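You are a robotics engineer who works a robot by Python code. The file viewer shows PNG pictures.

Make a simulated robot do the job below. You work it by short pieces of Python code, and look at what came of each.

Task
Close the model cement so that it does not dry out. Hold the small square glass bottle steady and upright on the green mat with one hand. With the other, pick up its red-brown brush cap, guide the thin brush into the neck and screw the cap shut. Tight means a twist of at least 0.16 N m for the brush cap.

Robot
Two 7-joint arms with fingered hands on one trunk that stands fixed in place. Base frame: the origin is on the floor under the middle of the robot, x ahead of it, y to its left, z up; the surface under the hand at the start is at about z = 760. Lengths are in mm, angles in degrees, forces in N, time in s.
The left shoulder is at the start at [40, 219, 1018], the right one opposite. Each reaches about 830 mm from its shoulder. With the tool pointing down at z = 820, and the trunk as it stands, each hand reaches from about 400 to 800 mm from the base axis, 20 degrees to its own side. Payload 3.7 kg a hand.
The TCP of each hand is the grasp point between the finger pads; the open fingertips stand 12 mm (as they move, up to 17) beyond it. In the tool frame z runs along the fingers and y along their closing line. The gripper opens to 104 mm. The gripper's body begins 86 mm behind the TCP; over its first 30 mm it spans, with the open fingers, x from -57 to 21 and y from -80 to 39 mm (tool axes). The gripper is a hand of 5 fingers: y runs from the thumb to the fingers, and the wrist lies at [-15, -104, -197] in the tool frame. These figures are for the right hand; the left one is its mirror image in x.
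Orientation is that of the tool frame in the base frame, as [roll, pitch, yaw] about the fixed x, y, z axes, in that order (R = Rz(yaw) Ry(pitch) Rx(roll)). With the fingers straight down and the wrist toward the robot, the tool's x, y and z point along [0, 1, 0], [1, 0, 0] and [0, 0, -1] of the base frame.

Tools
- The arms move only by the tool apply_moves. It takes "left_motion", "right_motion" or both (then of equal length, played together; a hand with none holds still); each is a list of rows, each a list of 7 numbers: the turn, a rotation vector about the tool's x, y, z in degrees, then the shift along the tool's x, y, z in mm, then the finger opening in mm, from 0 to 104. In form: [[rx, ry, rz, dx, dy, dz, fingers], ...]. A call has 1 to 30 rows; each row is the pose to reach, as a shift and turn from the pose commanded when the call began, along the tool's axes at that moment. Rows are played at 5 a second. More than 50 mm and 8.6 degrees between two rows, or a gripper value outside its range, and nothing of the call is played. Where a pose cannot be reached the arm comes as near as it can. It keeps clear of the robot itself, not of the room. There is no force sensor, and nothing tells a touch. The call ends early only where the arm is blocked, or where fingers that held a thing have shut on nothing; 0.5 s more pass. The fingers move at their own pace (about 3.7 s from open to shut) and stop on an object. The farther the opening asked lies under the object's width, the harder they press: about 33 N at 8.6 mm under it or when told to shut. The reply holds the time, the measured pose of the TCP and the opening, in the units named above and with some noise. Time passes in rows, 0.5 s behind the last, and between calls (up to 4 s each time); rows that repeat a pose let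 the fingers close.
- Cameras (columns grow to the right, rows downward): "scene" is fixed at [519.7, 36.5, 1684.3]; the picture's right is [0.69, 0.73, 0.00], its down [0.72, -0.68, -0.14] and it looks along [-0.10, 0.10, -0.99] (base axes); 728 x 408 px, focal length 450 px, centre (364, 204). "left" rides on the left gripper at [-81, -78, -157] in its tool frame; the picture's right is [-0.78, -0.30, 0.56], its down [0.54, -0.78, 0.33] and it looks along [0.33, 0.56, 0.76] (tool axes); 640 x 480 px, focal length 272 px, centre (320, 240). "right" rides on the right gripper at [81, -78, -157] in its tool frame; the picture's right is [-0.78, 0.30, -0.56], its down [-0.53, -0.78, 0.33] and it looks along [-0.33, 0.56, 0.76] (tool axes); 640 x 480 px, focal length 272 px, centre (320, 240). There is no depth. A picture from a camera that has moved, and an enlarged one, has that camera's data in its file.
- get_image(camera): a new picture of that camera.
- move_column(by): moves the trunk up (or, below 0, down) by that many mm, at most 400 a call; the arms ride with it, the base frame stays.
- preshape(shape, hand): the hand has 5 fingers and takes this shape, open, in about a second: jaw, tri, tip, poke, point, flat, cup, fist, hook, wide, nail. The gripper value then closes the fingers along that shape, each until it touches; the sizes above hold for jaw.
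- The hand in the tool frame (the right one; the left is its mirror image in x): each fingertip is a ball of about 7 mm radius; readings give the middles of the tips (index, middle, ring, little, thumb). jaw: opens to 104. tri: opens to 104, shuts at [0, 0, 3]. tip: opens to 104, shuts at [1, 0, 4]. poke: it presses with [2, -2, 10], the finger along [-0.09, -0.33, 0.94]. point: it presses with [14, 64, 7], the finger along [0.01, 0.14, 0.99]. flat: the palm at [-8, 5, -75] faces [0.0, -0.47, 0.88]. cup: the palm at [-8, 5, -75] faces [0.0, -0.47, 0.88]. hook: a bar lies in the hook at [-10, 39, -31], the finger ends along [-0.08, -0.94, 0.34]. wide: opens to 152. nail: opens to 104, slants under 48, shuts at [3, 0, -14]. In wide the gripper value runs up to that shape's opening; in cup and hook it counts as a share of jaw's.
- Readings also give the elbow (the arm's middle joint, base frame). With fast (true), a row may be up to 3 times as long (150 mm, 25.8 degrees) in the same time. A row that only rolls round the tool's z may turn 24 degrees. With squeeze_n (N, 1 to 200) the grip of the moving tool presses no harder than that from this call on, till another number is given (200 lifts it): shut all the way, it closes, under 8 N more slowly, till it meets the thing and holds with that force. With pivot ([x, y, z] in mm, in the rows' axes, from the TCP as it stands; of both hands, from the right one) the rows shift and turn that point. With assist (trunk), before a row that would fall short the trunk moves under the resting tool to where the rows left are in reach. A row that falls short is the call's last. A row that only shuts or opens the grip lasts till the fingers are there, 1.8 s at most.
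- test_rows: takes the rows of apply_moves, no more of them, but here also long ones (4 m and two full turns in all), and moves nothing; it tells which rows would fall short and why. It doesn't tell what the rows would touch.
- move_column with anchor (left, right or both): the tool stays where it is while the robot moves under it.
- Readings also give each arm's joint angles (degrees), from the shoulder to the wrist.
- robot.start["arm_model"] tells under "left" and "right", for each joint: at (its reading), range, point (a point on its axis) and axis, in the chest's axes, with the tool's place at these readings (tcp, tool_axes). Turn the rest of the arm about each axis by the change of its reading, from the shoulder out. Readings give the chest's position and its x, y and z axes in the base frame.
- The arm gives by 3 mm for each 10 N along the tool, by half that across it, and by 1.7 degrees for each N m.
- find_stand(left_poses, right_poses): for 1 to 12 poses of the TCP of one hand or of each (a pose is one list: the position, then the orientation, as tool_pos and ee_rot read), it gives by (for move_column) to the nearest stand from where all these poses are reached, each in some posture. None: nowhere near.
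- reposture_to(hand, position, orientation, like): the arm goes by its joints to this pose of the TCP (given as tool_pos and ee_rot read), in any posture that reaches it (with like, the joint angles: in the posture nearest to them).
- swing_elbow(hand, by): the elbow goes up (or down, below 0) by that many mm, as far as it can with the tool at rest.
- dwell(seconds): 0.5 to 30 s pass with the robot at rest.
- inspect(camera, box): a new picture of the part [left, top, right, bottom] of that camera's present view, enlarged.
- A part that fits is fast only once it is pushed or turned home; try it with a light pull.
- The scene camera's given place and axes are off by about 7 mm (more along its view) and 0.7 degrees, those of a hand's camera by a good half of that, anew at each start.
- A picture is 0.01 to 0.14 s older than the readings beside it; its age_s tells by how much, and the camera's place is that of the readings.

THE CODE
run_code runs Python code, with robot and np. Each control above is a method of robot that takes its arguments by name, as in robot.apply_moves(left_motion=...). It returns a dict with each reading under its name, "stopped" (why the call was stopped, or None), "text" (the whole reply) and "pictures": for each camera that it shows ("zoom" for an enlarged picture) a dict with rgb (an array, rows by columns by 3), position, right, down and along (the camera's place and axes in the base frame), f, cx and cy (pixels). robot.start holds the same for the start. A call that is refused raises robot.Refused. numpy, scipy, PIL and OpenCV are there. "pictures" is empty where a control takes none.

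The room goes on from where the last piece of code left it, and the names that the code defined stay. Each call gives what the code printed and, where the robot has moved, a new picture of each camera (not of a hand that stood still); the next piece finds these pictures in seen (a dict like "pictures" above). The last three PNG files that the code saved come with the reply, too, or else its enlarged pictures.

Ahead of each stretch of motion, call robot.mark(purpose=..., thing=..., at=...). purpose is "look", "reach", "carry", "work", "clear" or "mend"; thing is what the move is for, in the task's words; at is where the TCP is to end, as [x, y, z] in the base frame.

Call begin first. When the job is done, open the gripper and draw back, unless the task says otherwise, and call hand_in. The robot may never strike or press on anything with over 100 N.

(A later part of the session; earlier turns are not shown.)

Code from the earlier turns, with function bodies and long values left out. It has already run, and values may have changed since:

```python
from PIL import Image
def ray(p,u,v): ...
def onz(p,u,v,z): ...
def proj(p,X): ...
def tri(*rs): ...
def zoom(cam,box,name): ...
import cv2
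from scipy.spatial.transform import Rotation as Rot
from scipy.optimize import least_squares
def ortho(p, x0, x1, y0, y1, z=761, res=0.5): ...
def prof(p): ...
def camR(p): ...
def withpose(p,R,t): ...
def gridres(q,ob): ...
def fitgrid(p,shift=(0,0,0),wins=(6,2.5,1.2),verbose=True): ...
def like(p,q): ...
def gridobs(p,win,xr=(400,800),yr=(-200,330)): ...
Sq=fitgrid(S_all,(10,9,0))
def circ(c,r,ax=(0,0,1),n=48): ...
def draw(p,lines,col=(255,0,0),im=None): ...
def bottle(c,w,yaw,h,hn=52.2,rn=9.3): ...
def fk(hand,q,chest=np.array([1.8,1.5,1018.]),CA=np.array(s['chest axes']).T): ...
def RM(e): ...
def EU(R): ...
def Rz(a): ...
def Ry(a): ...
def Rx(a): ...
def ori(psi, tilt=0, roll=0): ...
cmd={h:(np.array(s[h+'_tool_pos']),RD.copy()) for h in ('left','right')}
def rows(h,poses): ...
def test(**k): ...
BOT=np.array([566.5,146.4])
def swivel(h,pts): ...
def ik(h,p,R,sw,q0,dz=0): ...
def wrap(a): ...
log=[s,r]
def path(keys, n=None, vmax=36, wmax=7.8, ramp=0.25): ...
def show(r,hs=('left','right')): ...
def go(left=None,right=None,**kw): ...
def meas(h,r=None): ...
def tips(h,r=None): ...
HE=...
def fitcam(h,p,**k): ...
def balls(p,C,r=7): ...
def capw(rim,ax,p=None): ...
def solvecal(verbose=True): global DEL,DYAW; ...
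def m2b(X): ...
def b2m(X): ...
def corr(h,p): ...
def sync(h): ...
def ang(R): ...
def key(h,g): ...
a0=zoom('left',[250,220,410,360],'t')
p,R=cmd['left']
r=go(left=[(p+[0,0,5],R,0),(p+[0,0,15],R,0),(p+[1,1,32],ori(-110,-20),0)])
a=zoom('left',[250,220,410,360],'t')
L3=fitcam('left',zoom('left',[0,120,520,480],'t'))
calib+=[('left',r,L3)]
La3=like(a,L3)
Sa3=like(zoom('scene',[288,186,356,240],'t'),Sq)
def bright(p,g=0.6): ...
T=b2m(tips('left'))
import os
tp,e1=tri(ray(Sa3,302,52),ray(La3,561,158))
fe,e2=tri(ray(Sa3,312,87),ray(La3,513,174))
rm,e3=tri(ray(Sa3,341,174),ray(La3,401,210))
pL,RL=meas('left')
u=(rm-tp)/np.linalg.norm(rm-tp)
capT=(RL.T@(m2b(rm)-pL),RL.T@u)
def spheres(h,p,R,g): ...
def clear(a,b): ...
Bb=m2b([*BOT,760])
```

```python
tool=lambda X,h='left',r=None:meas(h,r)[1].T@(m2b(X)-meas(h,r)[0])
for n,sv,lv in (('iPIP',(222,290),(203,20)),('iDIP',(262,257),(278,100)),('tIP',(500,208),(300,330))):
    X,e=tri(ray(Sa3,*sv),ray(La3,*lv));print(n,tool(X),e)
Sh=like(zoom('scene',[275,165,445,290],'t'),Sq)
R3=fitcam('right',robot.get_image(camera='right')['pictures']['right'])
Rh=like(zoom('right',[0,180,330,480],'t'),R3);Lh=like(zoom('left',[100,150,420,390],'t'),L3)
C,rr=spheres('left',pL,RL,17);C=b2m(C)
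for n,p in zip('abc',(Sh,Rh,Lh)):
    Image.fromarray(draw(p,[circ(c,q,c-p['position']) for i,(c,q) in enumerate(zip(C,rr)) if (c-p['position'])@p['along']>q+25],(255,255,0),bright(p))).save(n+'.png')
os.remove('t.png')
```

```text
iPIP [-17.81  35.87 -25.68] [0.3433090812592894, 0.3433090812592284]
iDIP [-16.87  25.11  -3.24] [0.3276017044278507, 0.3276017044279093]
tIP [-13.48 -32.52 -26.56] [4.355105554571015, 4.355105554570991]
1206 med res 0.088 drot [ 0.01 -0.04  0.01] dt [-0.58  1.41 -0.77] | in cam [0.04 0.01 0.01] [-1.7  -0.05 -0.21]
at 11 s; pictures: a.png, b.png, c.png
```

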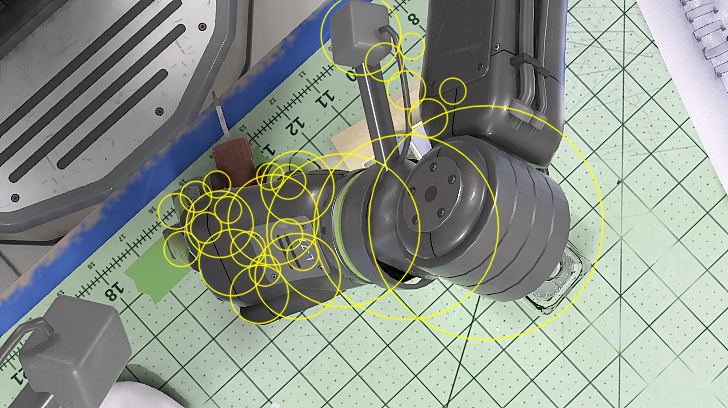

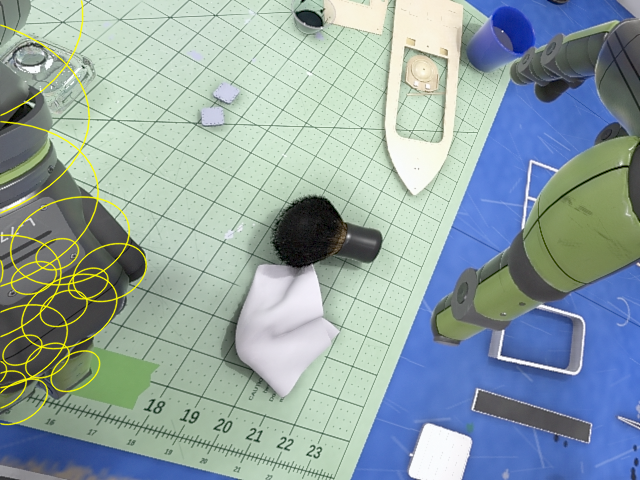

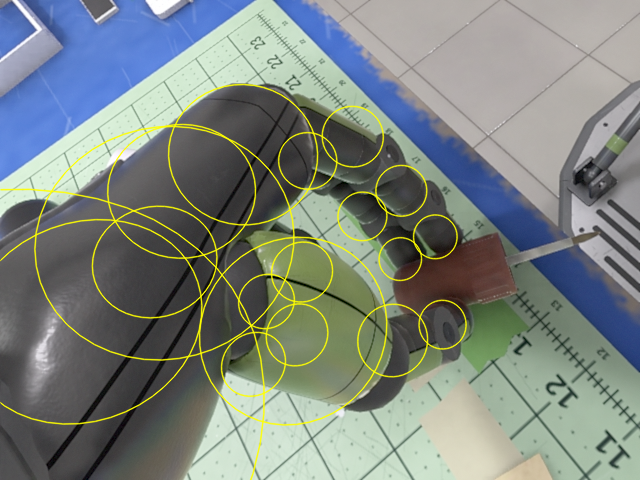

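```python
def spheres(h,p,R,g):
    S=[((85,-85,-166),19),((68,-83,-167),8),((52,-82,-167),8),((36,-81,-167),8),((75,-99,-180),5),((50,-99,-180),5),
       ((-15,-104,-197),48),((-15,-71,-153),38),((-15,-42,-114),37),((0,-10,-90),22),((-35,-10,-90),22),((5,18,-72),17),((-17,20,-72),17),((-42,12,-70),16),
       ((4,-24-g/5,-62),18),((0,-g/2-16,-22),10),((0,-g/2-7,3),8),((8,g/2+7,3.6),8),((-9,g/2+7,3.6),8),((10,g/3.5+31,-27),10),((-11,g/4+40,-27),10),((9,g/2.3+18,-5),9),((-10,g/2.3+22,-6),9),
       ((-27,12,-28),10),((-42,8,-31),9),((-26,-12,-38),9),((-39,-16,-44),9)]
    C=np.array([c for c,_ in S],float)
    if h=='left':C[:,0]*=-1
    return C@R.T+p,np.array([q for _,q in S])
ey=Rz(5.5)[:,1]
for th,ro in ((50,0),(50,4),(52,4),(54,4),(52,7)):
    H=(Bb+[0,0,23]-9*ey,ori(5.5,th,ro),44);C,rr=spheres('right',*H)
    print(th,ro,'lowest',round((C[:,2]-rr).min()-Bb[2],1),'tips h',C[16:19,2]-Bb[2])
    for lr in (0,-6): print('   ',lr,[clear((Bb+[0,0,76],ori(a,0,lr),34),H)[0] for a in range(-130,100,15)])
sync('right')
robot.mark(purpose='reach',thing='glass bottle',at=[566,136,782])
Pr=path([key('right',102),[572,-45,965,2,22,1,80]],n=7,ramp=0.3)
print(min(clear((pL,RL,17),q) for q in Pr))
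r=go(right=Pr)
a1=zoom('left',[250,220,410,360],'t')
Image.fromarray(np.hstack([bright(a1),np.abs(bright(a1).astype(int)-bright(La3)).clip(0,85).astype(np.uint8)*3])).save('t.png')
R4=fitcam('right',robot.get_image(camera='right')['pictures']['right']);calib+=[('right',r,R4)];solvecal()
```

```text
50 0 lowest 1.8 tips h [21.07 26.81 13.79]
    0 [2.7, 5.7, 4.5, 1.0, 3.2, 4.6, 6.3, 11.8, 16.5, 9.3, 19.3, 13.5, 2.5, 0.0, 7.2, 14.6]
    -6 [0.5, 1.7, -0.4, -0.4, 1.9, 3.6, 5.3, 11.1, 14.2, 15.3, 17.9, 18.7, 15.2, 14.1, 15.5, 16.1]
50 4 lowest 2.3 tips h [19.05 28.83 15.84]
    0 [5.5, 6.3, 2.2, -0.3, 3.2, 3.4, 6.0, 12.3, 13.2, 13.6, 16.5, 19.6, 11.7, 11.6, 17.2, 12.5]
    -6 [3.1, 1.6, 1.1, -1.6, 1.9, 2.5, 5.3, 11.4, 10.8, 12.2, 15.2, 19.9, 17.0, 16.3, 18.0, 14.6]
52 4 lowest 0.6 tips h [19.13 29.1  15.74]
    0 [7.3, 9.3, 4.2, 2.0, 5.4, 5.5, 8.1, 14.3, 13.8, 14.4, 17.4, 21.3, 16.9, 15.7, 18.9, 14.9]
    -6 [4.8, 4.5, 2.9, 0.5, 4.0, 4.5, 7.2, 12.3, 11.4, 13.1, 16.1, 20.8, 18.7, 17.9, 19.4, 16.3]
54 4 lowest -1.2 tips h [19.22 29.37 15.65]
    0 [9.1, 12.0, 6.3, 4.2, 7.5, 7.7, 10.2, 16.2, 14.5, 15.2, 18.3, 23.0, 19.8, 18.8, 20.3, 17.3]
    -6 [6.6, 7.5, 4.8, 2.5, 6.0, 6.4, 9.1, 13.1, 12.1, 13.9, 17.0, 21.2, 20.4, 19.4, 20.9, 18.1]
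52 7 lowest 1.1 tips h [17.63 30.59 17.3 ]
    0 [9.4, 9.1, 2.8, 1.4, 5.6, 4.9, 8.2, 13.2, 11.4, 12.2, 15.4, 20.3, 19.6, 18.9, 17.8, 13.6]
    -6 [6.9, 4.9, 1.5, -0.0, 4.4, 3.9, 7.4, 10.2, 8.9, 10.9, 14.2, 19.1, 20.2, 19.6, 18.5, 15.4]
(89.2, (8, 16))
t 13.2 stopped None
left [410.4, 45.8, 806.1] [-179.8, 20.2, -19.7] gap 16.8 | err [1.47 0.76 0.3 ] [0.24 0.12 0.23]
  tips [[-7.9, 15.5, 3.8], [8.0, 17.2, 3.8], [25.2, -4.4, -66.1], [37.2, -4.8, -69.7], [-0.7, -14.7, 3.1]] q [66.2, 20.9, -57.3, 80.5, 104.8, -100.5, -43.4] elbow [319.9, 315.0, 909.0]
right [569.8, -44.7, 966.1] [179.2, -22.0, 92.5] gap 80.3 | err [-2.2  0.3  1.1] [-0.01  0.26  0.2 ]
  tips [[7.6, 47.2, 3.3], [-9.7, 46.9, 3.9], [-25.1, -6.3, -56.7], [-35.9, -7.8, -62.3], [0.4, -47.9, 3.4]] q [89.0, 30.4, -64.9, 92.9, -112.7, 77.9, -115.3] elbow [322.4, -364.5, 1018.7]
chest [1.6, -0.8, 1017.6]
1060 med res 0.05 drot [-0.02 -0.05 -0.02] dt [-0.25 -0.24  0.59] | in cam [0.03 0.04 0.01] [ 0.27 -0.02 -0.63]
DEL [-0.87 -1.58 -0.99] +- [0.31 0.57 0.79] yaw 0.040879656483657247 {'left': (array([-0.51,  0.26, -0.42]), array([ 4.32, -1.79, -1.79])), 'right': (array([ 0.16, -0.04, -0.17]), array([ 0.24,  0.33, -2.11]))} 
res [[ 0.19 -0.06  0.37 -0.34 -0.41 -0.71]
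 [-0.    1.08  0.93 -0.13  0.37 -1.18]
 [-0.85  0.37  0.43 -0.17 -0.32 -0.2 ]
 [-0.04 -0.81  0.5   0.22  0.27  0.44]
 [ 0.27 -0.18 -1.41 -0.12  0.61  0.53]
 [ 0.42 -0.3  -2.34 -0.02 -0.88  0.64]
 [ 0.45  0.25  0.64  0.16  0.33  0.11]
 [-0.43 -0.36  0.92  0.04  0.21 -0.01]] [-0.05 -0.47 -0.06 -0.02 -1.26  0.66 -1.06  1.44 -0.6  -0.6   0.39 -0.11 -0.43  0.08  0.11 -0.7  -0.33]
at 13 s; pictures: scene, right, t.png
```

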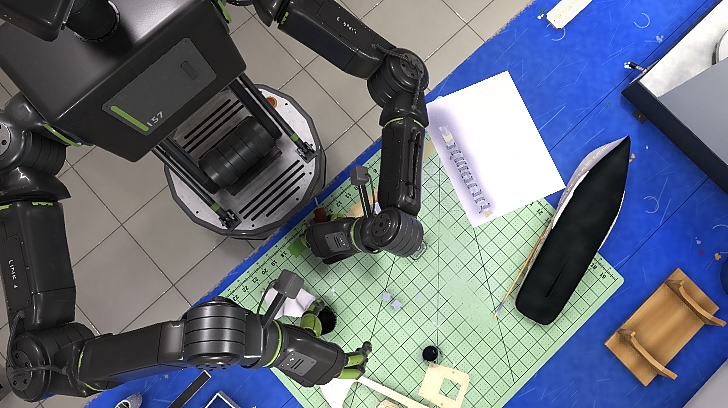

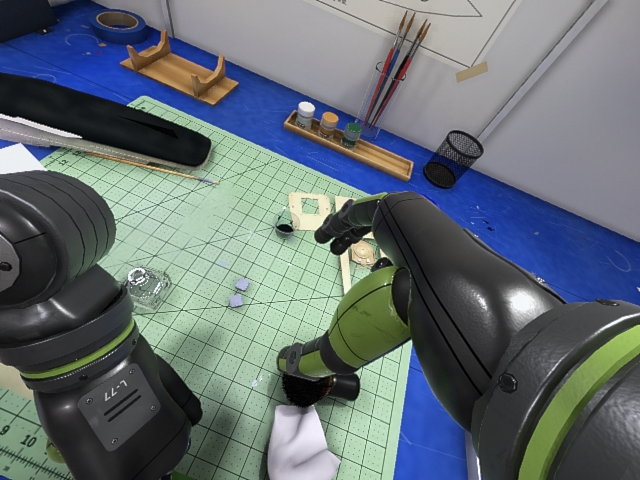

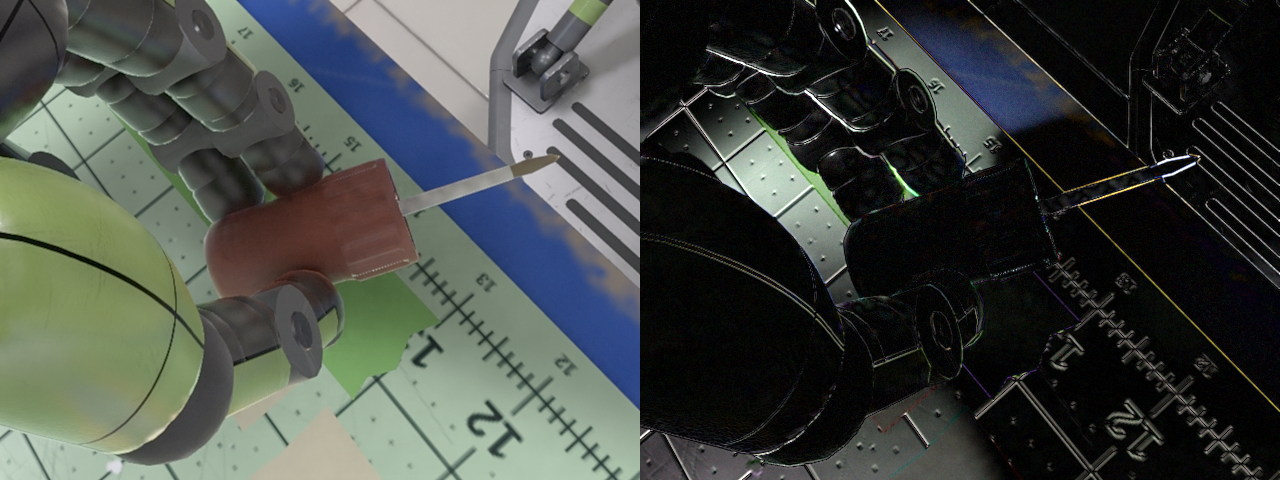

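```python
def upright(capT,psi):
    u=capT[1];return psi,np.degrees(np.arctan2(u[0],-u[2])),np.degrees(np.arcsin(u[1]))
aL=upright(capT,-110);RU=ori(*aL);print(aL,RU@capT[1])
Bb=m2b([*BOT,760])
wait=Bb+[-22,14,52+35+18]-RU@capT[0];print(wait)
hold=Bb+[0,0,23.5]-9*ey;RH=ori(5.5,52,4);pre=hold+RH@[0,0,-30]+[0,0,4]
sync('left');sync('right')
n=18
Pl=path([key('left',0)+[0],[455,105,885,-110,18,2,0,.45],[*wait,*aL,0,1]],n=n)
Pr=path([key('right',80)+[0],[572,5,905,3.5,36,2,74,.5],[*pre,5.5,52,4,66,1]],n=n)
print([clear((a[0],a[1],17),b)[0] for a,b in zip(Pl,Pr)])
print([round(float((lambda C,q:(C[:,2]-q).min())(*spheres('left',a[0],a[1],17)))) for a in Pl])
t=test(left=Pl,right=Pr)
```

```text
(-110, np.float64(70.41794644438718), np.float64(4.663019375223492)) [ 0. -0.  1.]
[535.2  163.68 893.49]
[88.9, 87.6, 83.4, 78.0, 75.9, 80.1, 85.8, 86.5, 87.6, 81.8, 76.7, 73.0, 71.7, 68.4, 67.4, 67.8, 66.5, 65.7]
[796, 805, 817, 832, 847, 858, 867, 871, 873, 874, 875, 876, 877, 877, 875, 860, 849, 843]
every row is in reach
left fingertips at the last pose, as now bent (base frame): [[529.0, 149.0, 885.0], [534.0, 147.0, 900.0], [486.0, 190.0, 938.0], [486.0, 192.0, 950.0], [541.0, 178.0, 889.0]]
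right fingertips at the last pose, as now bent (base frame): [[614.0, 125.0, 813.0], [616.0, 115.0, 800.0], [566.0, 53.0, 820.0], [566.0, 41.0, 815.0], [521.0, 111.0, 801.0]]
at 13 s; pictures: scene
```

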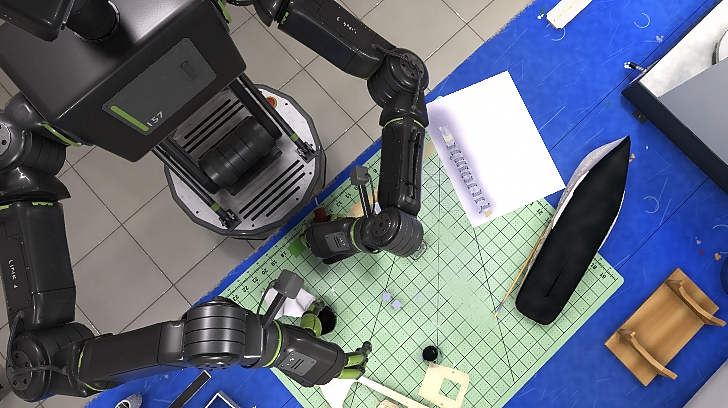

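```python
robot.mark(purpose='carry',thing='brush cap',at=[float(v) for v in wait])
r=go(left=Pl,right=Pr)
L5=fitcam('left',robot.get_image(camera='left')['pictures']['left']);R5=fitcam('right',robot.get_image(camera='right')['pictures']['right'])
calib+=[('left',r,L5),('right',r,R5)];solvecal()
```

```text
t 17.9 stopped None
left [534.2, 163.8, 892.2] [165.8, -69.8, -6.7] gap 16.8 | err [-1.    0.12 -1.29] [-0.17  0.11 -0.06]
  tips [[-7.9, 15.5, 3.8], [8.0, 17.2, 3.8], [25.2, -4.4, -66.1], [37.2, -4.8, -69.7], [-0.7, -14.7, 3.1]] q [30.7, 49.7, -20.1, 110.6, 99.9, -46.6, -109.2] elbow [163.6, 456.4, 845.0]
right [568.2, 111.8, 805.6] [173.1, -51.8, 100.9] gap 67.7 | err [ 0.73 -0.41  0.66] [ 0.03 -0.26 -0.03]
  tips [[10.0, 40.4, 3.9], [-9.0, 41.0, 4.0], [-25.1, -6.3, -56.7], [-35.9, -7.8, -62.3], [0.5, -40.7, 1.8]] q [59.6, 18.9, -66.6, 86.8, -133.5, 37.0, -103.4] elbow [306.7, -304.5, 867.8]
chest [2.3, 0.6, 1017.9]
369 med res 0.043 drot [ 0.01 -0.02  0.03] dt [-3.33  0.85 -2.68] | in cam [-0.03 -0.    0.03] [ 1.57 -2.8  -2.95]
704 med res 0.048 drot [-0.03  0.03  0.02] dt [-0.69 -2.22 -1.88] | in cam [-0.04  0.   -0.01] [ 2.14  2.08 -0.11]
DEL [-0.57 -2.21  1.77] +- [0.23 0.3  0.27] yaw -0.0075285654806109496 {'left': (array([-0.51,  0.29, -0.39]), array([ 3.25, -3.32, -3.83])), 'right': (array([ 0.13, -0.02, -0.14]), array([ 2.08, -0.34, -4.06]))} 
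res [[ 0.34  0.45  0.61 -0.07 -0.51 -0.68]
 [ 0.41  0.75  0.97 -0.17  0.31 -1.14]
 [-1.02  0.44  0.59 -0.09 -0.33 -0.14]
 [ 0.36 -1.15  0.53  0.19  0.21  0.47]
 [ 0.37 -0.25 -1.31 -0.01  0.59  0.6 ]
 [ 0.83 -0.65 -2.3  -0.06 -0.94  0.67]
 [ 0.82  0.14  0.72  0.29  0.3   0.18]
 [-0.08  1.77  1.85  0.16  0.24  0.06]
 [-0.53 -0.6  -0.55  0.16 -0.42 -0.13]
 [-1.51 -0.91 -1.18 -0.04  0.16 -0.15]] [ 0.82  0.79  0.9   1.13 -1.26  0.73 -0.97  1.08 -1.11 -1.28  0.33 -0.05 -0.35  0.69 -0.11 -1.35  0.59]
at 18 s; pictures: scene, right, left
```

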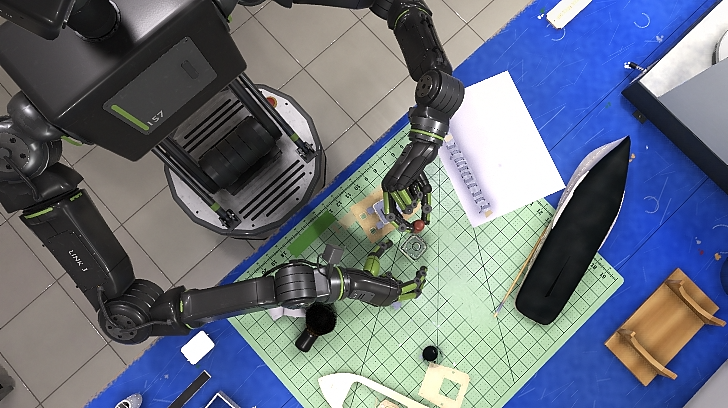

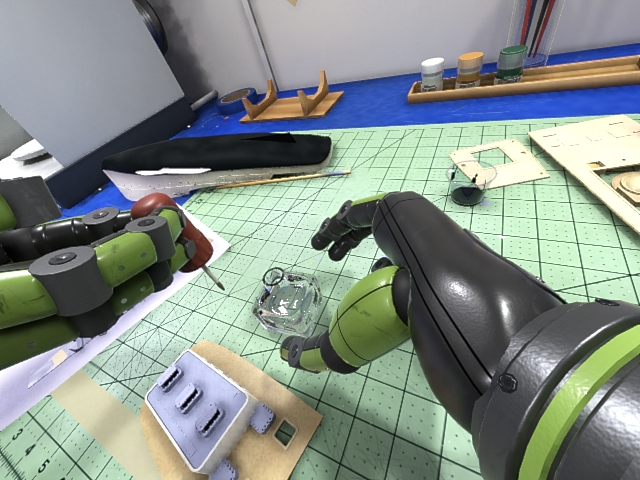

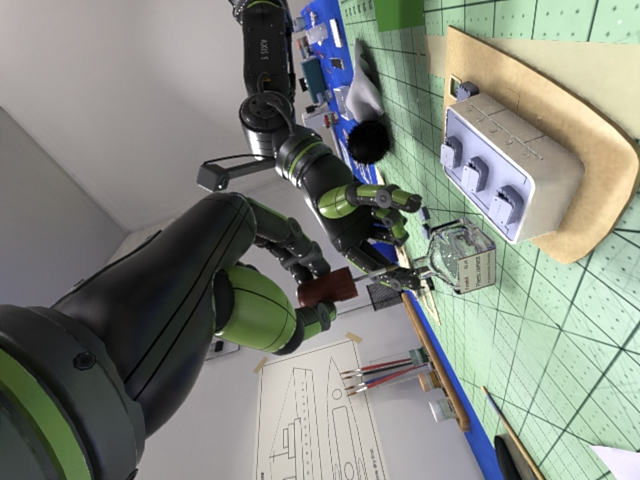

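```python
a=like(zoom('left',[330,160,520,310],'t'),L5);La5=a
b=like(zoom('scene',[360,165,460,305],'t'),Sq);Sa5=b
c=like(zoom('scene',[375,175,440,240],'t'),Sq);Sb5=c
os.remove('t.png')
Cr,rr=spheres('right',*meas('right'),67);Cr=b2m(Cr)
Cl,rl=spheres('left',*meas('left'),17);Cl=b2m(Cl)
sel=[13,16,17,18,23,24,25,26]
B=bottle(BOT,43.5,5.5,30,52.2,8.7)
Image.fromarray(np.hstack([bright(a),draw(a,[circ(Cr[i],rr[i],Cr[i]-a['position']) for i in sel]+B,(255,255,0),bright(a))])).save('a.png')
Image.fromarray(draw(c,[circ(Cl[i],rl[i],Cl[i]-c['position']) for i in sel],(255,255,0),bright(c))).save('c.png')
```

```text
at 18 s; pictures: a.png, c.png
```

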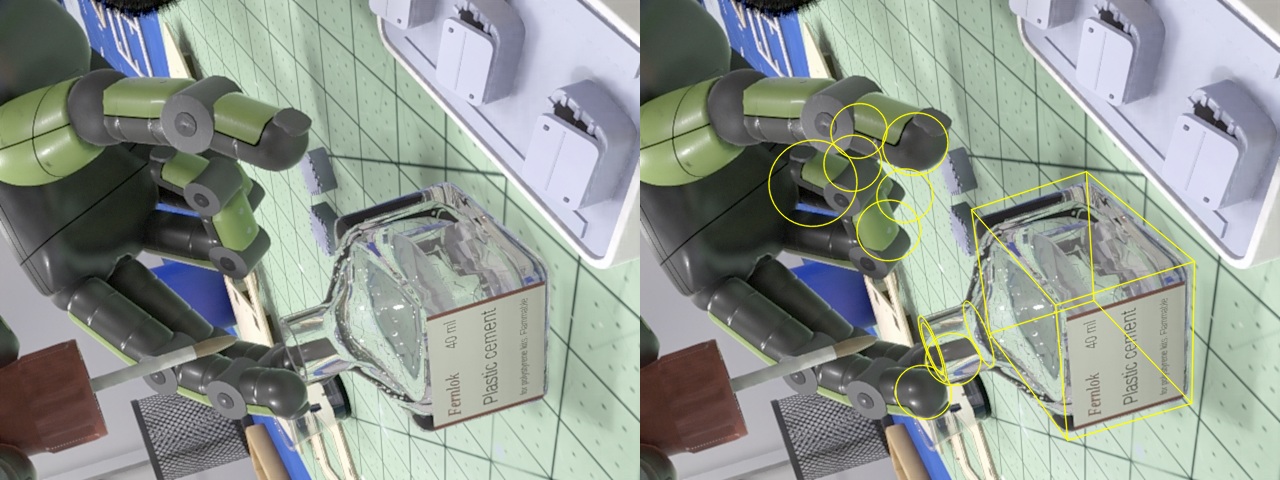

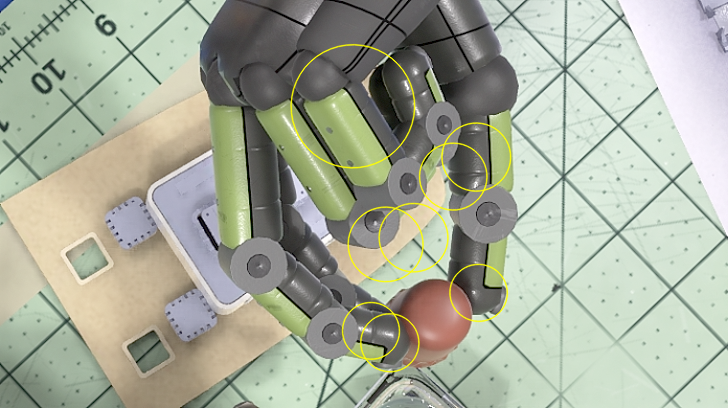

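```python
def onplane(p,uv,h,x):
    o,d=ray(p,*uv);o=tool(o,h);d=meas(h)[1].T@d;return o+d*(x-o[0])/d[0]
for n,uv,x in (('lPIP',(407,184),50),('lDIP',(444,125),47),('rPIP',(375,223),36),('lMCP',(320,75),48),('rMCP',(265,87),32),('mPIP',(258,265),18),('mDIP',(335,333),17),('tIP',(489,214),9),('tMCP',(490,85),0)):
    print(n,onplane(Sb5,uv,'left',x))
for n,uv,x in (('rPIP',(228,264),-19),('rDIP',(200,200),-18),('tIP',(186,124),9),('iPIP',(158,380),18),('iDIP',(226,399),17)):
    print(n,onplane(La5,uv,'right',x))
def spheres(h,p,R,g):
    S=[((85,-85,-166),19),((68,-83,-167),8),((52,-82,-167),8),((36,-81,-167),8),((75,-99,-180),5),((50,-99,-180),5),
       ((-15,-104,-197),48),((-15,-71,-153),38),((-15,-42,-114),37),((0,-10,-90),22),((-35,-10,-90),22),((5,18,-72),17),((-17,20,-72),17),((-45,12,-77),14),
       ((4,-24-g/5,-62),18),((0,-g/2-15,-15),10),((0,-g/2-7,3),8),((9,g/2+7,3.6),8),((-9,g/2+7,3.6),8),((10,g/3.5+31,-27),10),((-11,g/4+38,-27),10),((9,g/2.3+18,-4),9),((-10,g/2.3+21,-4),9),
       ((-27,12+g/8,-32),11),((-42,3+g/8,-44),11),((-26,-8,-38),9),((-39,-14,-52),9)]
    C=np.array([c for c,_ in S],float)
    if h=='left':C[:,0]*=-1
    return C@R.T+p,np.array([q for _,q in S])
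Bb=m2b([*BOT,760]);print(Bb)
for th,ro,hh in ((54,3,22),(56,3,22.5),(58,3,23)):
    H=(Bb+[0,0,hh]-9*ey,ori(5.5,th,ro),44);C,rr=spheres('right',*H)
    print(th,ro,'lowest',round((C[:,2]-rr).min()-Bb[2],1),'tips h',C[16:19,2]-Bb[2],'along face',(C[16:19]-Bb)@ey)
    for lr in (0,): print('   ',lr,[clear((Bb+[0,0,76],ori(a,0,lr),34),H)[0] for a in range(-130,100,15)])
```

```text
lPIP [ 50.     7.09 -47.28]
lDIP [ 47.    -8.17 -57.4 ]
rPIP [ 36.    15.06 -37.07]
lMCP [ 48.    19.01 -82.25]
rMCP [ 32.    30.1  -81.38]
mPIP [ 18.    44.96 -33.76]
mDIP [17.   30.95 -7.53]
tIP [  9.   -23.04 -19.69]
tMCP [  0.   -37.69 -51.45]
rPIP [-19.    21.7  -31.66]
rDIP [-18.    -2.55 -38.56]
tIP [  9.   -47.66 -17.18]
iPIP [ 18.    47.24 -37.31]
iDIP [ 17.    43.36 -10.91]
[565.93 144.19 761.77]
54 3 lowest 3.3 tips h [18.72 28.68 14.13] along face [ -6.57  -0.8  -11.38]
    0 [8.7, 11.5, 7.1, 5.0, 8.1, 7.9, 10.3, 16.1, 15.9, 16.2, 18.9, 22.9, 19.7, 18.0, 19.6, 15.0]
56 3 lowest 1.7 tips h [19.31 29.46 14.56] along face [ -6.51  -0.98 -11.05]
    0 [10.3, 12.8, 8.9, 7.0, 10.0, 9.9, 12.2, 17.3, 16.2, 16.7, 19.5, 24.0, 21.2, 20.0, 21.3, 17.1]
58 3 lowest 0.2 tips h [19.89 30.23 14.99] along face [ -6.46  -1.18 -10.72]
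    0 [11.9, 14.1, 10.7, 8.9, 12.0, 11.8, 14.1, 17.8, 16.5, 17.1, 20.0, 24.0, 22.6, 21.4, 22.6, 19.1]
at 18 s; pictures: none, as the robot has not moved
```

```python
def vispose(h,q):
    # tool pose in the base frame from the grid-fitted hand camera
    Rt=Rz(DYAW)@camR(q);Rn=Rt@Rot.from_rotvec(-HE[h][0],degrees=True).as_matrix();tn=m2b(q['position'])-Rn@HE[h][1]
    R=Rn@MOUNT[h][1].T;return tn-R@MOUNT[h][0],R
MOUNT={}
for h in ('left','right'):
    cs=[(meas(h,r_),q) for hh,r_,q in calib if hh==h and r_ is not None]
    cs=[cs[0],cs[-1]]
    MOUNT[h]=(np.mean([R.T@(q['nomt']-p) for (p,R),q in cs],0),Rot.from_matrix([R.T@q['nomR'] for (p,R),q in cs]).mean().as_matrix())
    print(h,[R.T@(q['nomt']-p) for (p,R),q in cs])
print(vispose('right',R5)[0],meas('right')[0],vispose('left',L5)[0],meas('left')[0])
cmd['right']=vispose('right',R5)
hold=Bb+[0.3,0,23]-9*ey;aH=(5.5,55,2.5)
robot.mark(purpose='reach',thing='glass bottle',at=[float(v) for v in hold])
r=go(right=path([key('right',66),[*hold,*aH,55]],n=6,ramp=0.4))
R6=fitcam('right',robot.get_image(camera='right')['pictures']['right']);L6=fitcam('left',robot.get_image(camera='left')['pictures']['left'])
pv,Rv=vispose('right',R6);print(pv-hold,ang(Rv))
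print((np.array(r['right_fingertips'])@Rv.T+pv-Bb)@Rz(5.5))
a=like(zoom('left',[380,190,520,310],'t'),L6);Image.fromarray(bright(a)).save('t.png')
```

```text
left [array([ -81.24,  -79.82, -156.72]), array([ -81.76,  -78.57, -158.3 ])]
right [array([  80.81,  -79.44, -157.18]), array([  82.1 ,  -77.62, -157.43])]
[568.53 111.49 805.65] [568.2 111.8 805.6] [533.14 163.49 892.37] [534.2 163.8 892.2]
t 19.5 stopped None
left [533.7, 163.3, 891.8] [165.8, -69.8, -6.7] gap 16.8 | err [-1.5  -0.38 -1.69] [-0.17  0.11 -0.06]
  tips [[-7.9, 15.5, 3.8], [8.0, 17.2, 3.8], [25.2, -4.4, -66.1], [37.2, -4.8, -69.7], [-0.7, -14.7, 3.1]] q [30.6, 49.7, -20.2, 110.8, 99.7, -46.5, -109.1] elbow [160.1, 459.0, 844.9]
right [566.0, 136.2, 784.5] [175.7, -54.7, 98.9] gap 54.1 | err [-1.09  0.97 -0.27] [-0.22 -0.   -0.12]
  tips [[8.9, 34.4, 4.2], [-8.6, 33.6, 3.6], [-25.0, -7.1, -55.2], [-35.9, -7.8, -62.3], [-0.1, -35.0, 2.9]] q [57.4, 15.2, -67.1, 82.3, -133.8, 33.4, -103.1] elbow [303.6, -285.2, 855.0]
chest [2.3, 0.8, 1017.9]
703 med res 0.044 drot [-0.05  0.01 -0.03] dt [-1.3   0.26  0.6 ] | in cam [-0.02  0.06 -0.  ] [-0.92  0.54 -0.99]
352 med res 0.042 drot [-0.03 -0.01 -0.03] dt [-0.25 -0.24 -0.27] | in cam [ 0.02 -0.03 -0.01] [ 0.15 -0.42  0.01]
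[-0.66 -0.41 -0.03] [ 5.44 54.8   2.37]
[[ 33.78  -0.85  29.23]
 [ 33.55 -11.42  15.26]
 [ -8.02 -68.88  34.06]
 [ -8.53 -80.97  29.22]
 [-35.29  -7.03  19.77]]
at 20 s; pictures: scene, right, t.png
```

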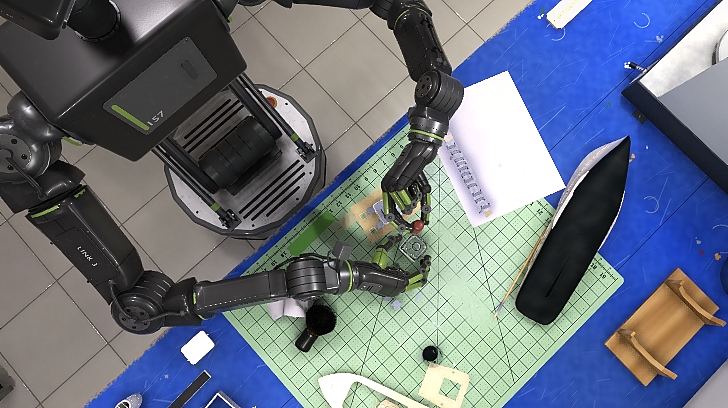

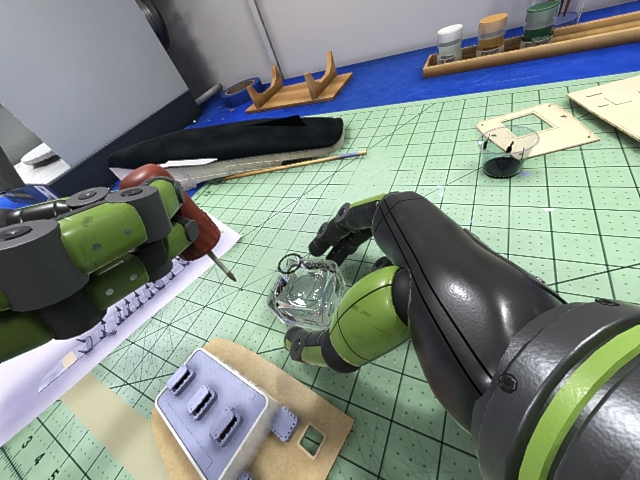

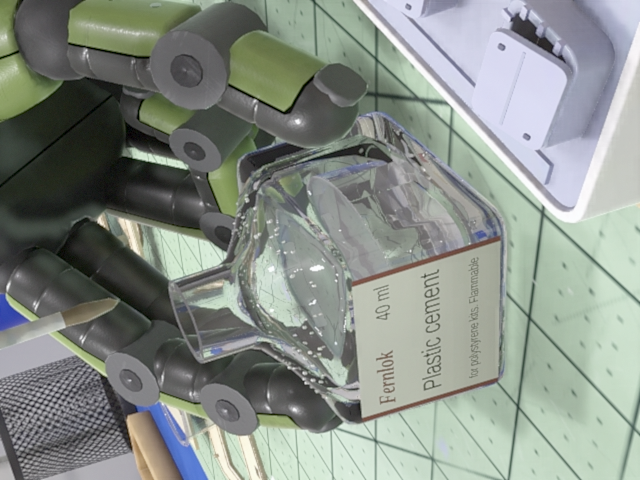

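```python
Sb6=like(zoom('scene',[385,215,450,280],'t'),Sq);Rb6=like(zoom('right',[255,230,361,336],'t'),R6);La6=a
p,R=cmd['right'];p=p+[1.1,0.1,-0.6]
r=go(right=[(p,R,49),(p,R,0),(p,R,0)],squeeze_n=22)
def fitboth():
    return fitcam('left',robot.get_image(camera='left')['pictures']['left']),fitcam('right',robot.get_image(camera='right')['pictures']['right'])
L7,R7=fitboth()
La7=like(zoom('left',[380,190,520,310],'t'),L7);Sb7=like(zoom('scene',[385,215,450,280],'t'),Sq);Rb7=like(zoom('right',[255,230,361,336],'t'),R7);os.remove('t.png')
for n,p in zip('abc',(La7,Sb7,Rb7)): Image.fromarray(draw(p,B,(255,0,0),bright(p,.8))).save(n+'.png')
```

```text
t 21.4 stopped None
left [533.0, 165.0, 891.9] [165.8, -69.8, -6.7] gap 16.8 | err [-2.2   1.32 -1.59] [-0.17  0.11 -0.06]
  tips [[-7.9, 15.5, 3.8], [8.0, 17.2, 3.8], [25.2, -4.4, -66.1], [37.2, -4.8, -69.7], [-0.7, -14.7, 3.1]] q [30.6, 49.7, -20.2, 110.8, 99.8, -46.5, -109.1] elbow [160.1, 459.0, 844.9]
right [566.4, 137.5, 784.8] [175.7, -54.7, 98.9] gap 36.2 | err [-1.79  2.17  0.63] [-0.22 -0.   -0.12]
  tips [[8.6, 23.9, 3.3], [-9.4, 24.7, 4.2], [-24.3, -6.7, -62.1], [-36.4, -7.3, -67.6], [-0.2, -26.9, 2.5]] q [57.4, 15.0, -67.1, 81.9, -133.7, 33.2, -103.3] elbow [307.0, -283.0, 855.7]
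chest [2.2, 0.8, 1017.9]
356 med res 0.041 drot [-0.03 -0.01 -0.03] dt [-0.29 -0.32 -0.25] | in cam [ 0.02 -0.03 -0.01] [ 0.11 -0.48  0.06]
700 med res 0.043 drot [ 0.09  0.02 -0.02] dt [-0.14 -0.51  0.21] | in cam [ 0.02 -0.06  0.07] [ 0.32  0.02 -0.46]
at 21 s; pictures: scene, right, a.png, b.png, c.png
```

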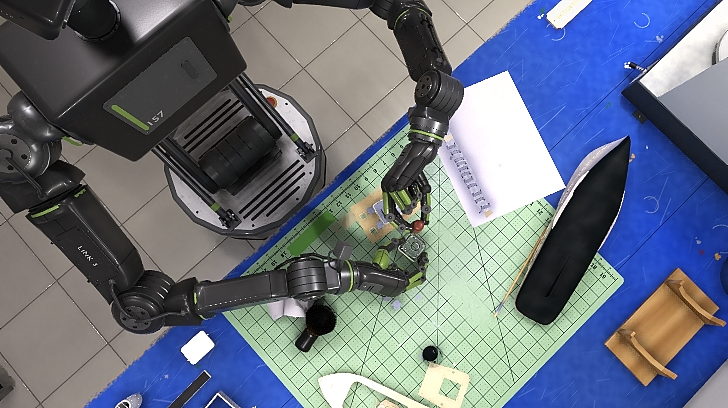

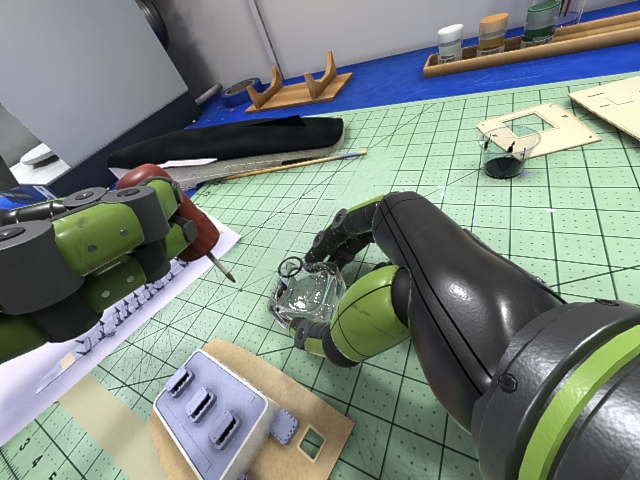

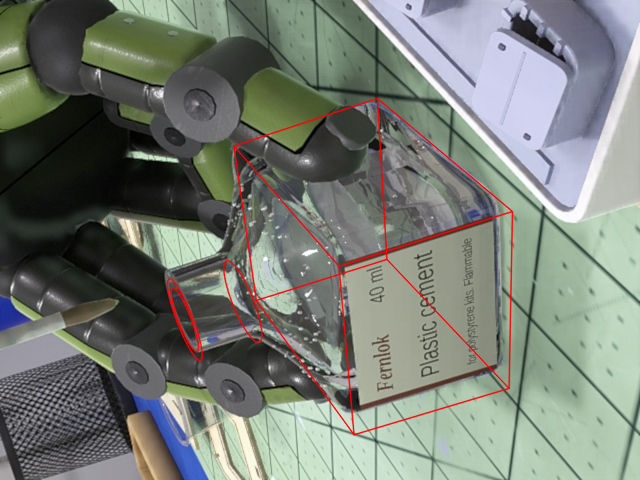

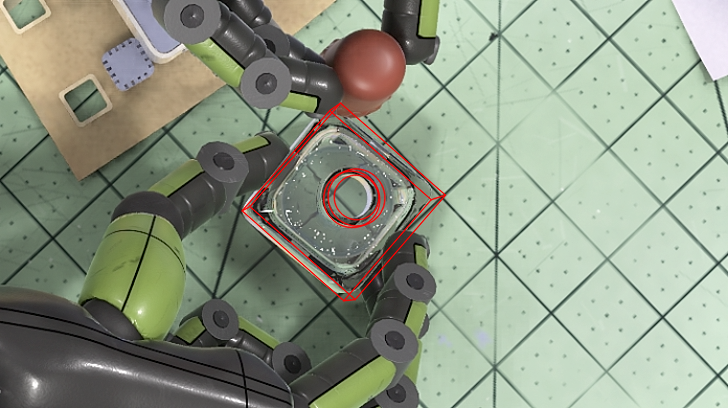

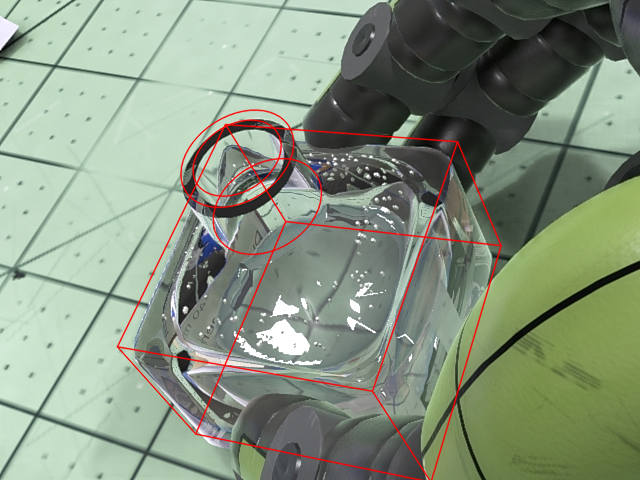

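```python
def big(p,box,k=3,lines=(),g=.8):
    x0,y0,x1,y1=box;q=dict(p);q['rgb']=cv2.resize(bright(p,g)[y0:y1,x0:x1],None,fx=k,fy=k,interpolation=cv2.INTER_CUBIC)
    q['f']=p['f']*k;q['cx']=(p['cx']-x0)*k;q['cy']=(p['cy']-y0)*k
    return draw(q,lines,(255,0,0))
nk,e=tri(ray(Rb7,240.5,168),ray(La7,183.5,314),ray(Sb7,350,197));print(nk,e)
nk0=np.r_[BOT,812.2]
def onpl(p,uv,X,n):
    o,d=ray(p,*uv);return o+d*((X-o)@n)/(d@n)
lab=np.array([onpl(La6,uv,np.r_[BOT,760]+21.9*ey,ey) for uv in [(352,279),(500,236),(361,421),(499,384)]]);print((lab-np.r_[BOT,760])@Rz(5.5))
def f(x):
    R=Rot.from_rotvec(x[:3],degrees=True).as_matrix();c=np.r_[BOT,760];T=lambda X:(X-c)@R.T+c+x[3:]
    return np.r_[(proj(La7,T(lab))-[(344,262),(493,217),(360,409),(497,370)]).ravel(),(T(nk0)-nk)*5]
o=least_squares(f,np.zeros(6));print(o.x,o.fun)
W=lambda n:[circ(n,8.5),circ(n,6.8),circ(n-[0,0,11],8.5)]
Image.fromarray(np.vstack([np.hstack([big(Rb6,(160,80,330,250),3,W(nk0)),big(La6,(130,230,300,400),3,W(nk0)),big(Sb6,(265,112,435,282),3,W(nk0))]),np.hstack([big(Rb7,(160,80,330,250),3,W(nk)),big(La7,(130,230,300,400),3,W(nk)),big(Sb7,(265,112,435,282),3,W(nk))])])).save('a.png')
Image.fromarray(np.hstack([big(La6,(320,190,530,440),3),big(La7,(320,190,530,440),3)])).save('b.png')
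Lc7=like(zoom('left',[290,240,400,322],'t'),L7);Rc7=like(zoom('right',[100,160,270,290],'t'),R7);os.remove('t.png')
Image.fromarray(np.hstack([bright(Lc7),bright(Rc7)])).save('c.png')
```

```text
[565.29 145.34 811.83] [0.21128771669527002, 0.5146263309587253, 0.3319010624815624]
[[-18.06  21.9   27.96]
 [-17.28  21.9    2.13]
 [ 18.33  21.9   28.46]
 [ 19.52  21.9    1.99]]
[-0.53  0.57  1.95 -1.78 -1.83  0.02] [ 1.32  0.11 -0.78  0.19  0.26 -0.    1.13  0.08 -0.31 -1.37  1.92]
at 21 s; pictures: a.png, b.png, c.png
```

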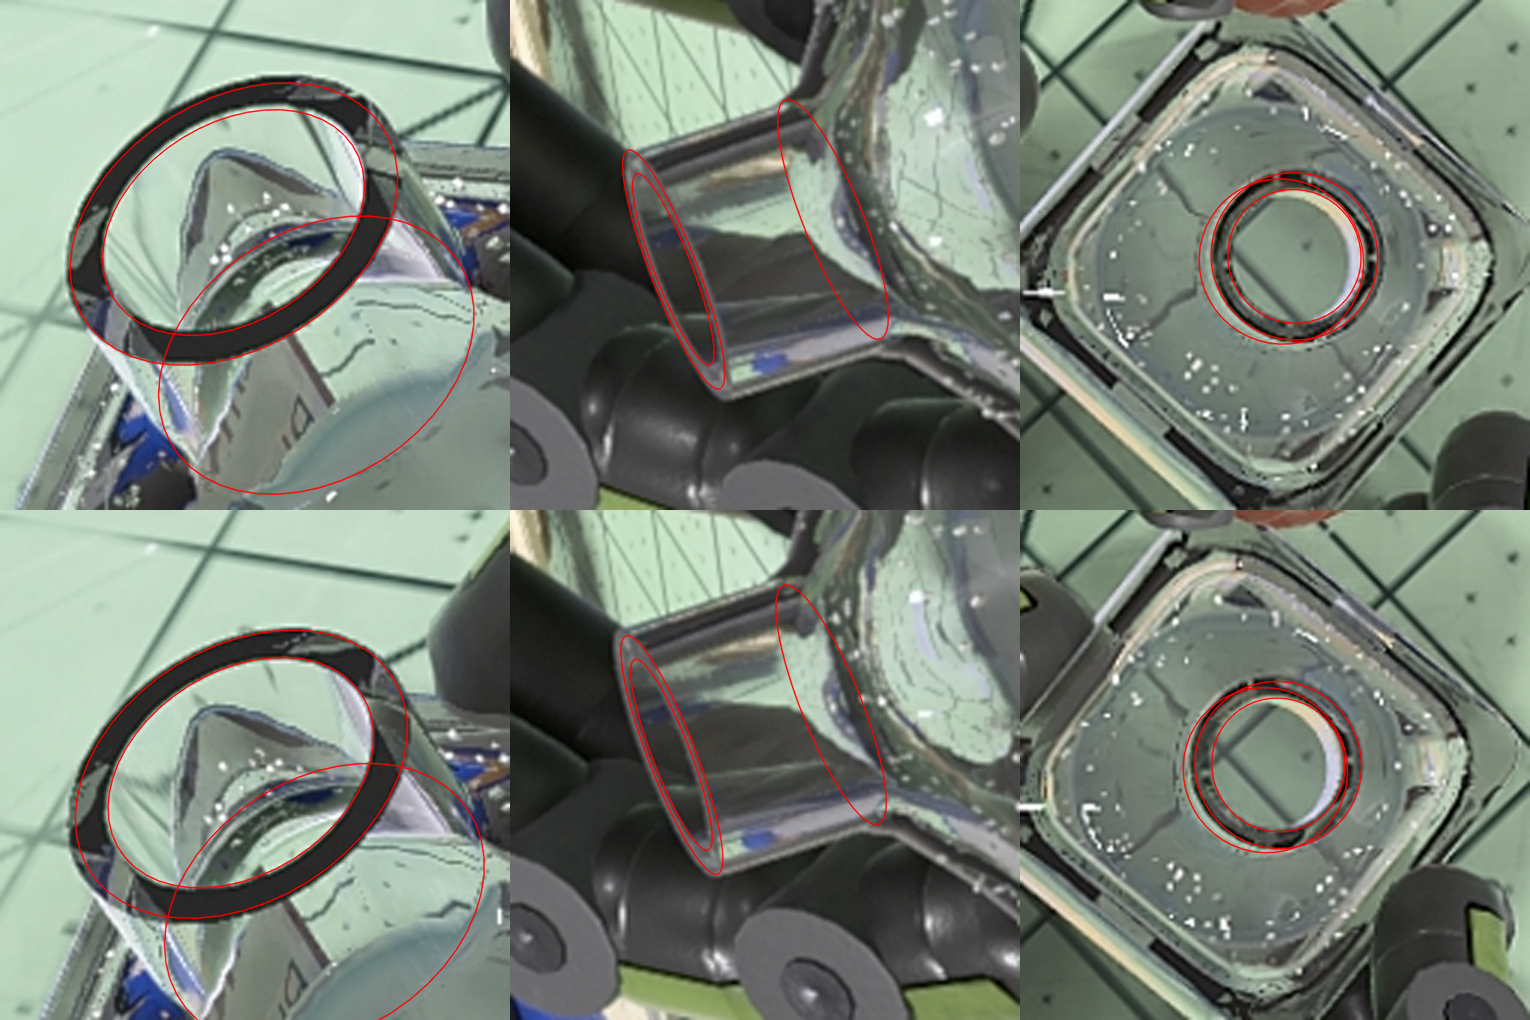

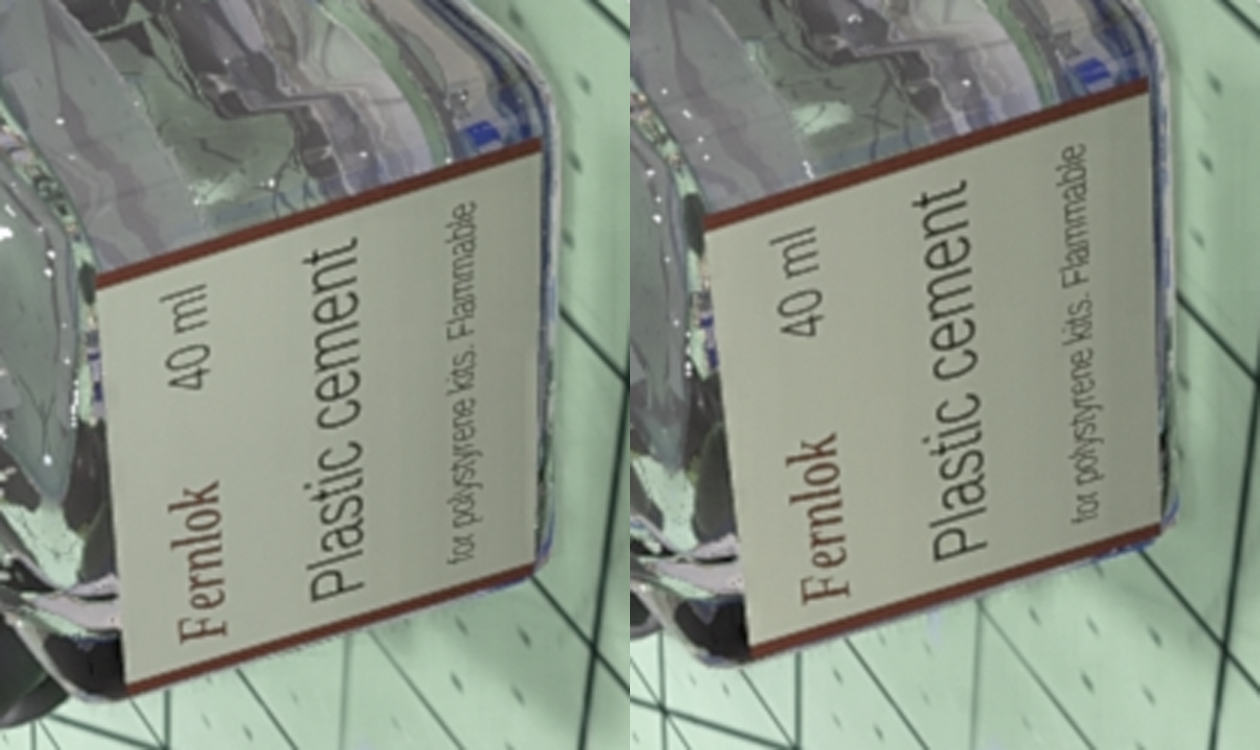

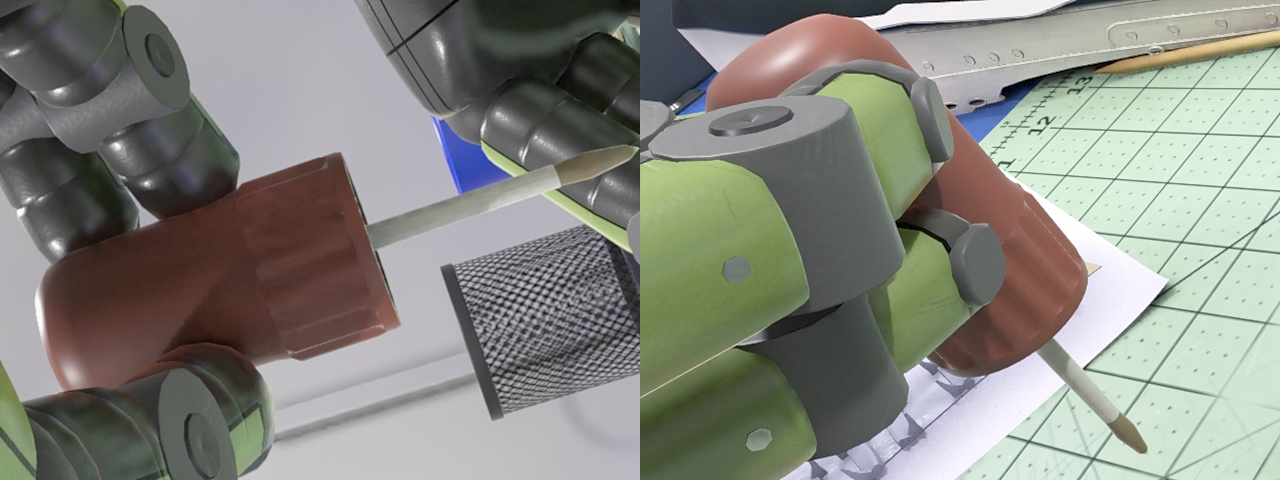

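```python
nk=np.array([565.15,145.3,812.0])
def linedist(p,A,u,uv):
    a=proj(p,A);b=proj(p,A+10*u);t=(b-a)/np.linalg.norm(b-a);d=np.array(uv)-a;return d[0]*t[1]-d[1]*t[0]
def f(x):
    A=x[:3];u=np.r_[x[3:5],1];u/=np.linalg.norm(u)
    return np.r_[proj(Lc7,A-x[5]*u)-(558,178),proj(Rc7,A-x[5]*u)-(474,420),proj(Lc7,A)-(371,238),linedist(Rc7,A,u,(407,350)),2*(proj(Sb7,A+37*u)-(370,64))]
o=least_squares(f,[544,160,863,0,0,25]);print(o.x,o.fun)
rimM=o.x[:3];uM=np.r_[o.x[3:5],1];uM/=np.linalg.norm(uM);print(np.degrees(uM[:2]))
def capw(rim,ax):
    return [circ(rim,11.2,ax),circ(rim+13.5*ax,11.2,ax),circ(rim+37*ax,9.9,ax),[rim-35*ax,rim+42*ax]]
Image.fromarray(np.hstack([draw(p,capw(rimM,uM),(255,255,0),bright(p)) for p in (Lc7,Rc7)]+[big(Sb7,(290,0,450,160),3,capw(rimM,uM))])).save('c.png')
pv,Rv=vispose('left',L7)
print('old',capT);capT=(Rv.T@(m2b(rimM)-pv),Rv.T@uM);print('new',capT,upright(capT,-110))
```

```text
[538.23 163.06 862.05  -0.     0.02  24.43] [ 1.39 -2.88 -1.98 -2.89  0.15  0.51  0.82 -0.32 -0.21]
[-0.05  1.33]
old (array([-24.6 ,  -0.73,  18.92]), array([ 0.94,  0.08, -0.33]))
new (array([-24.64,  -2.15,  14.62]), array([ 0.94,  0.06, -0.34])) (-110, np.float64(69.92245423399798), np.float64(3.706820540676947))
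at 21 s; pictures: c.png
```

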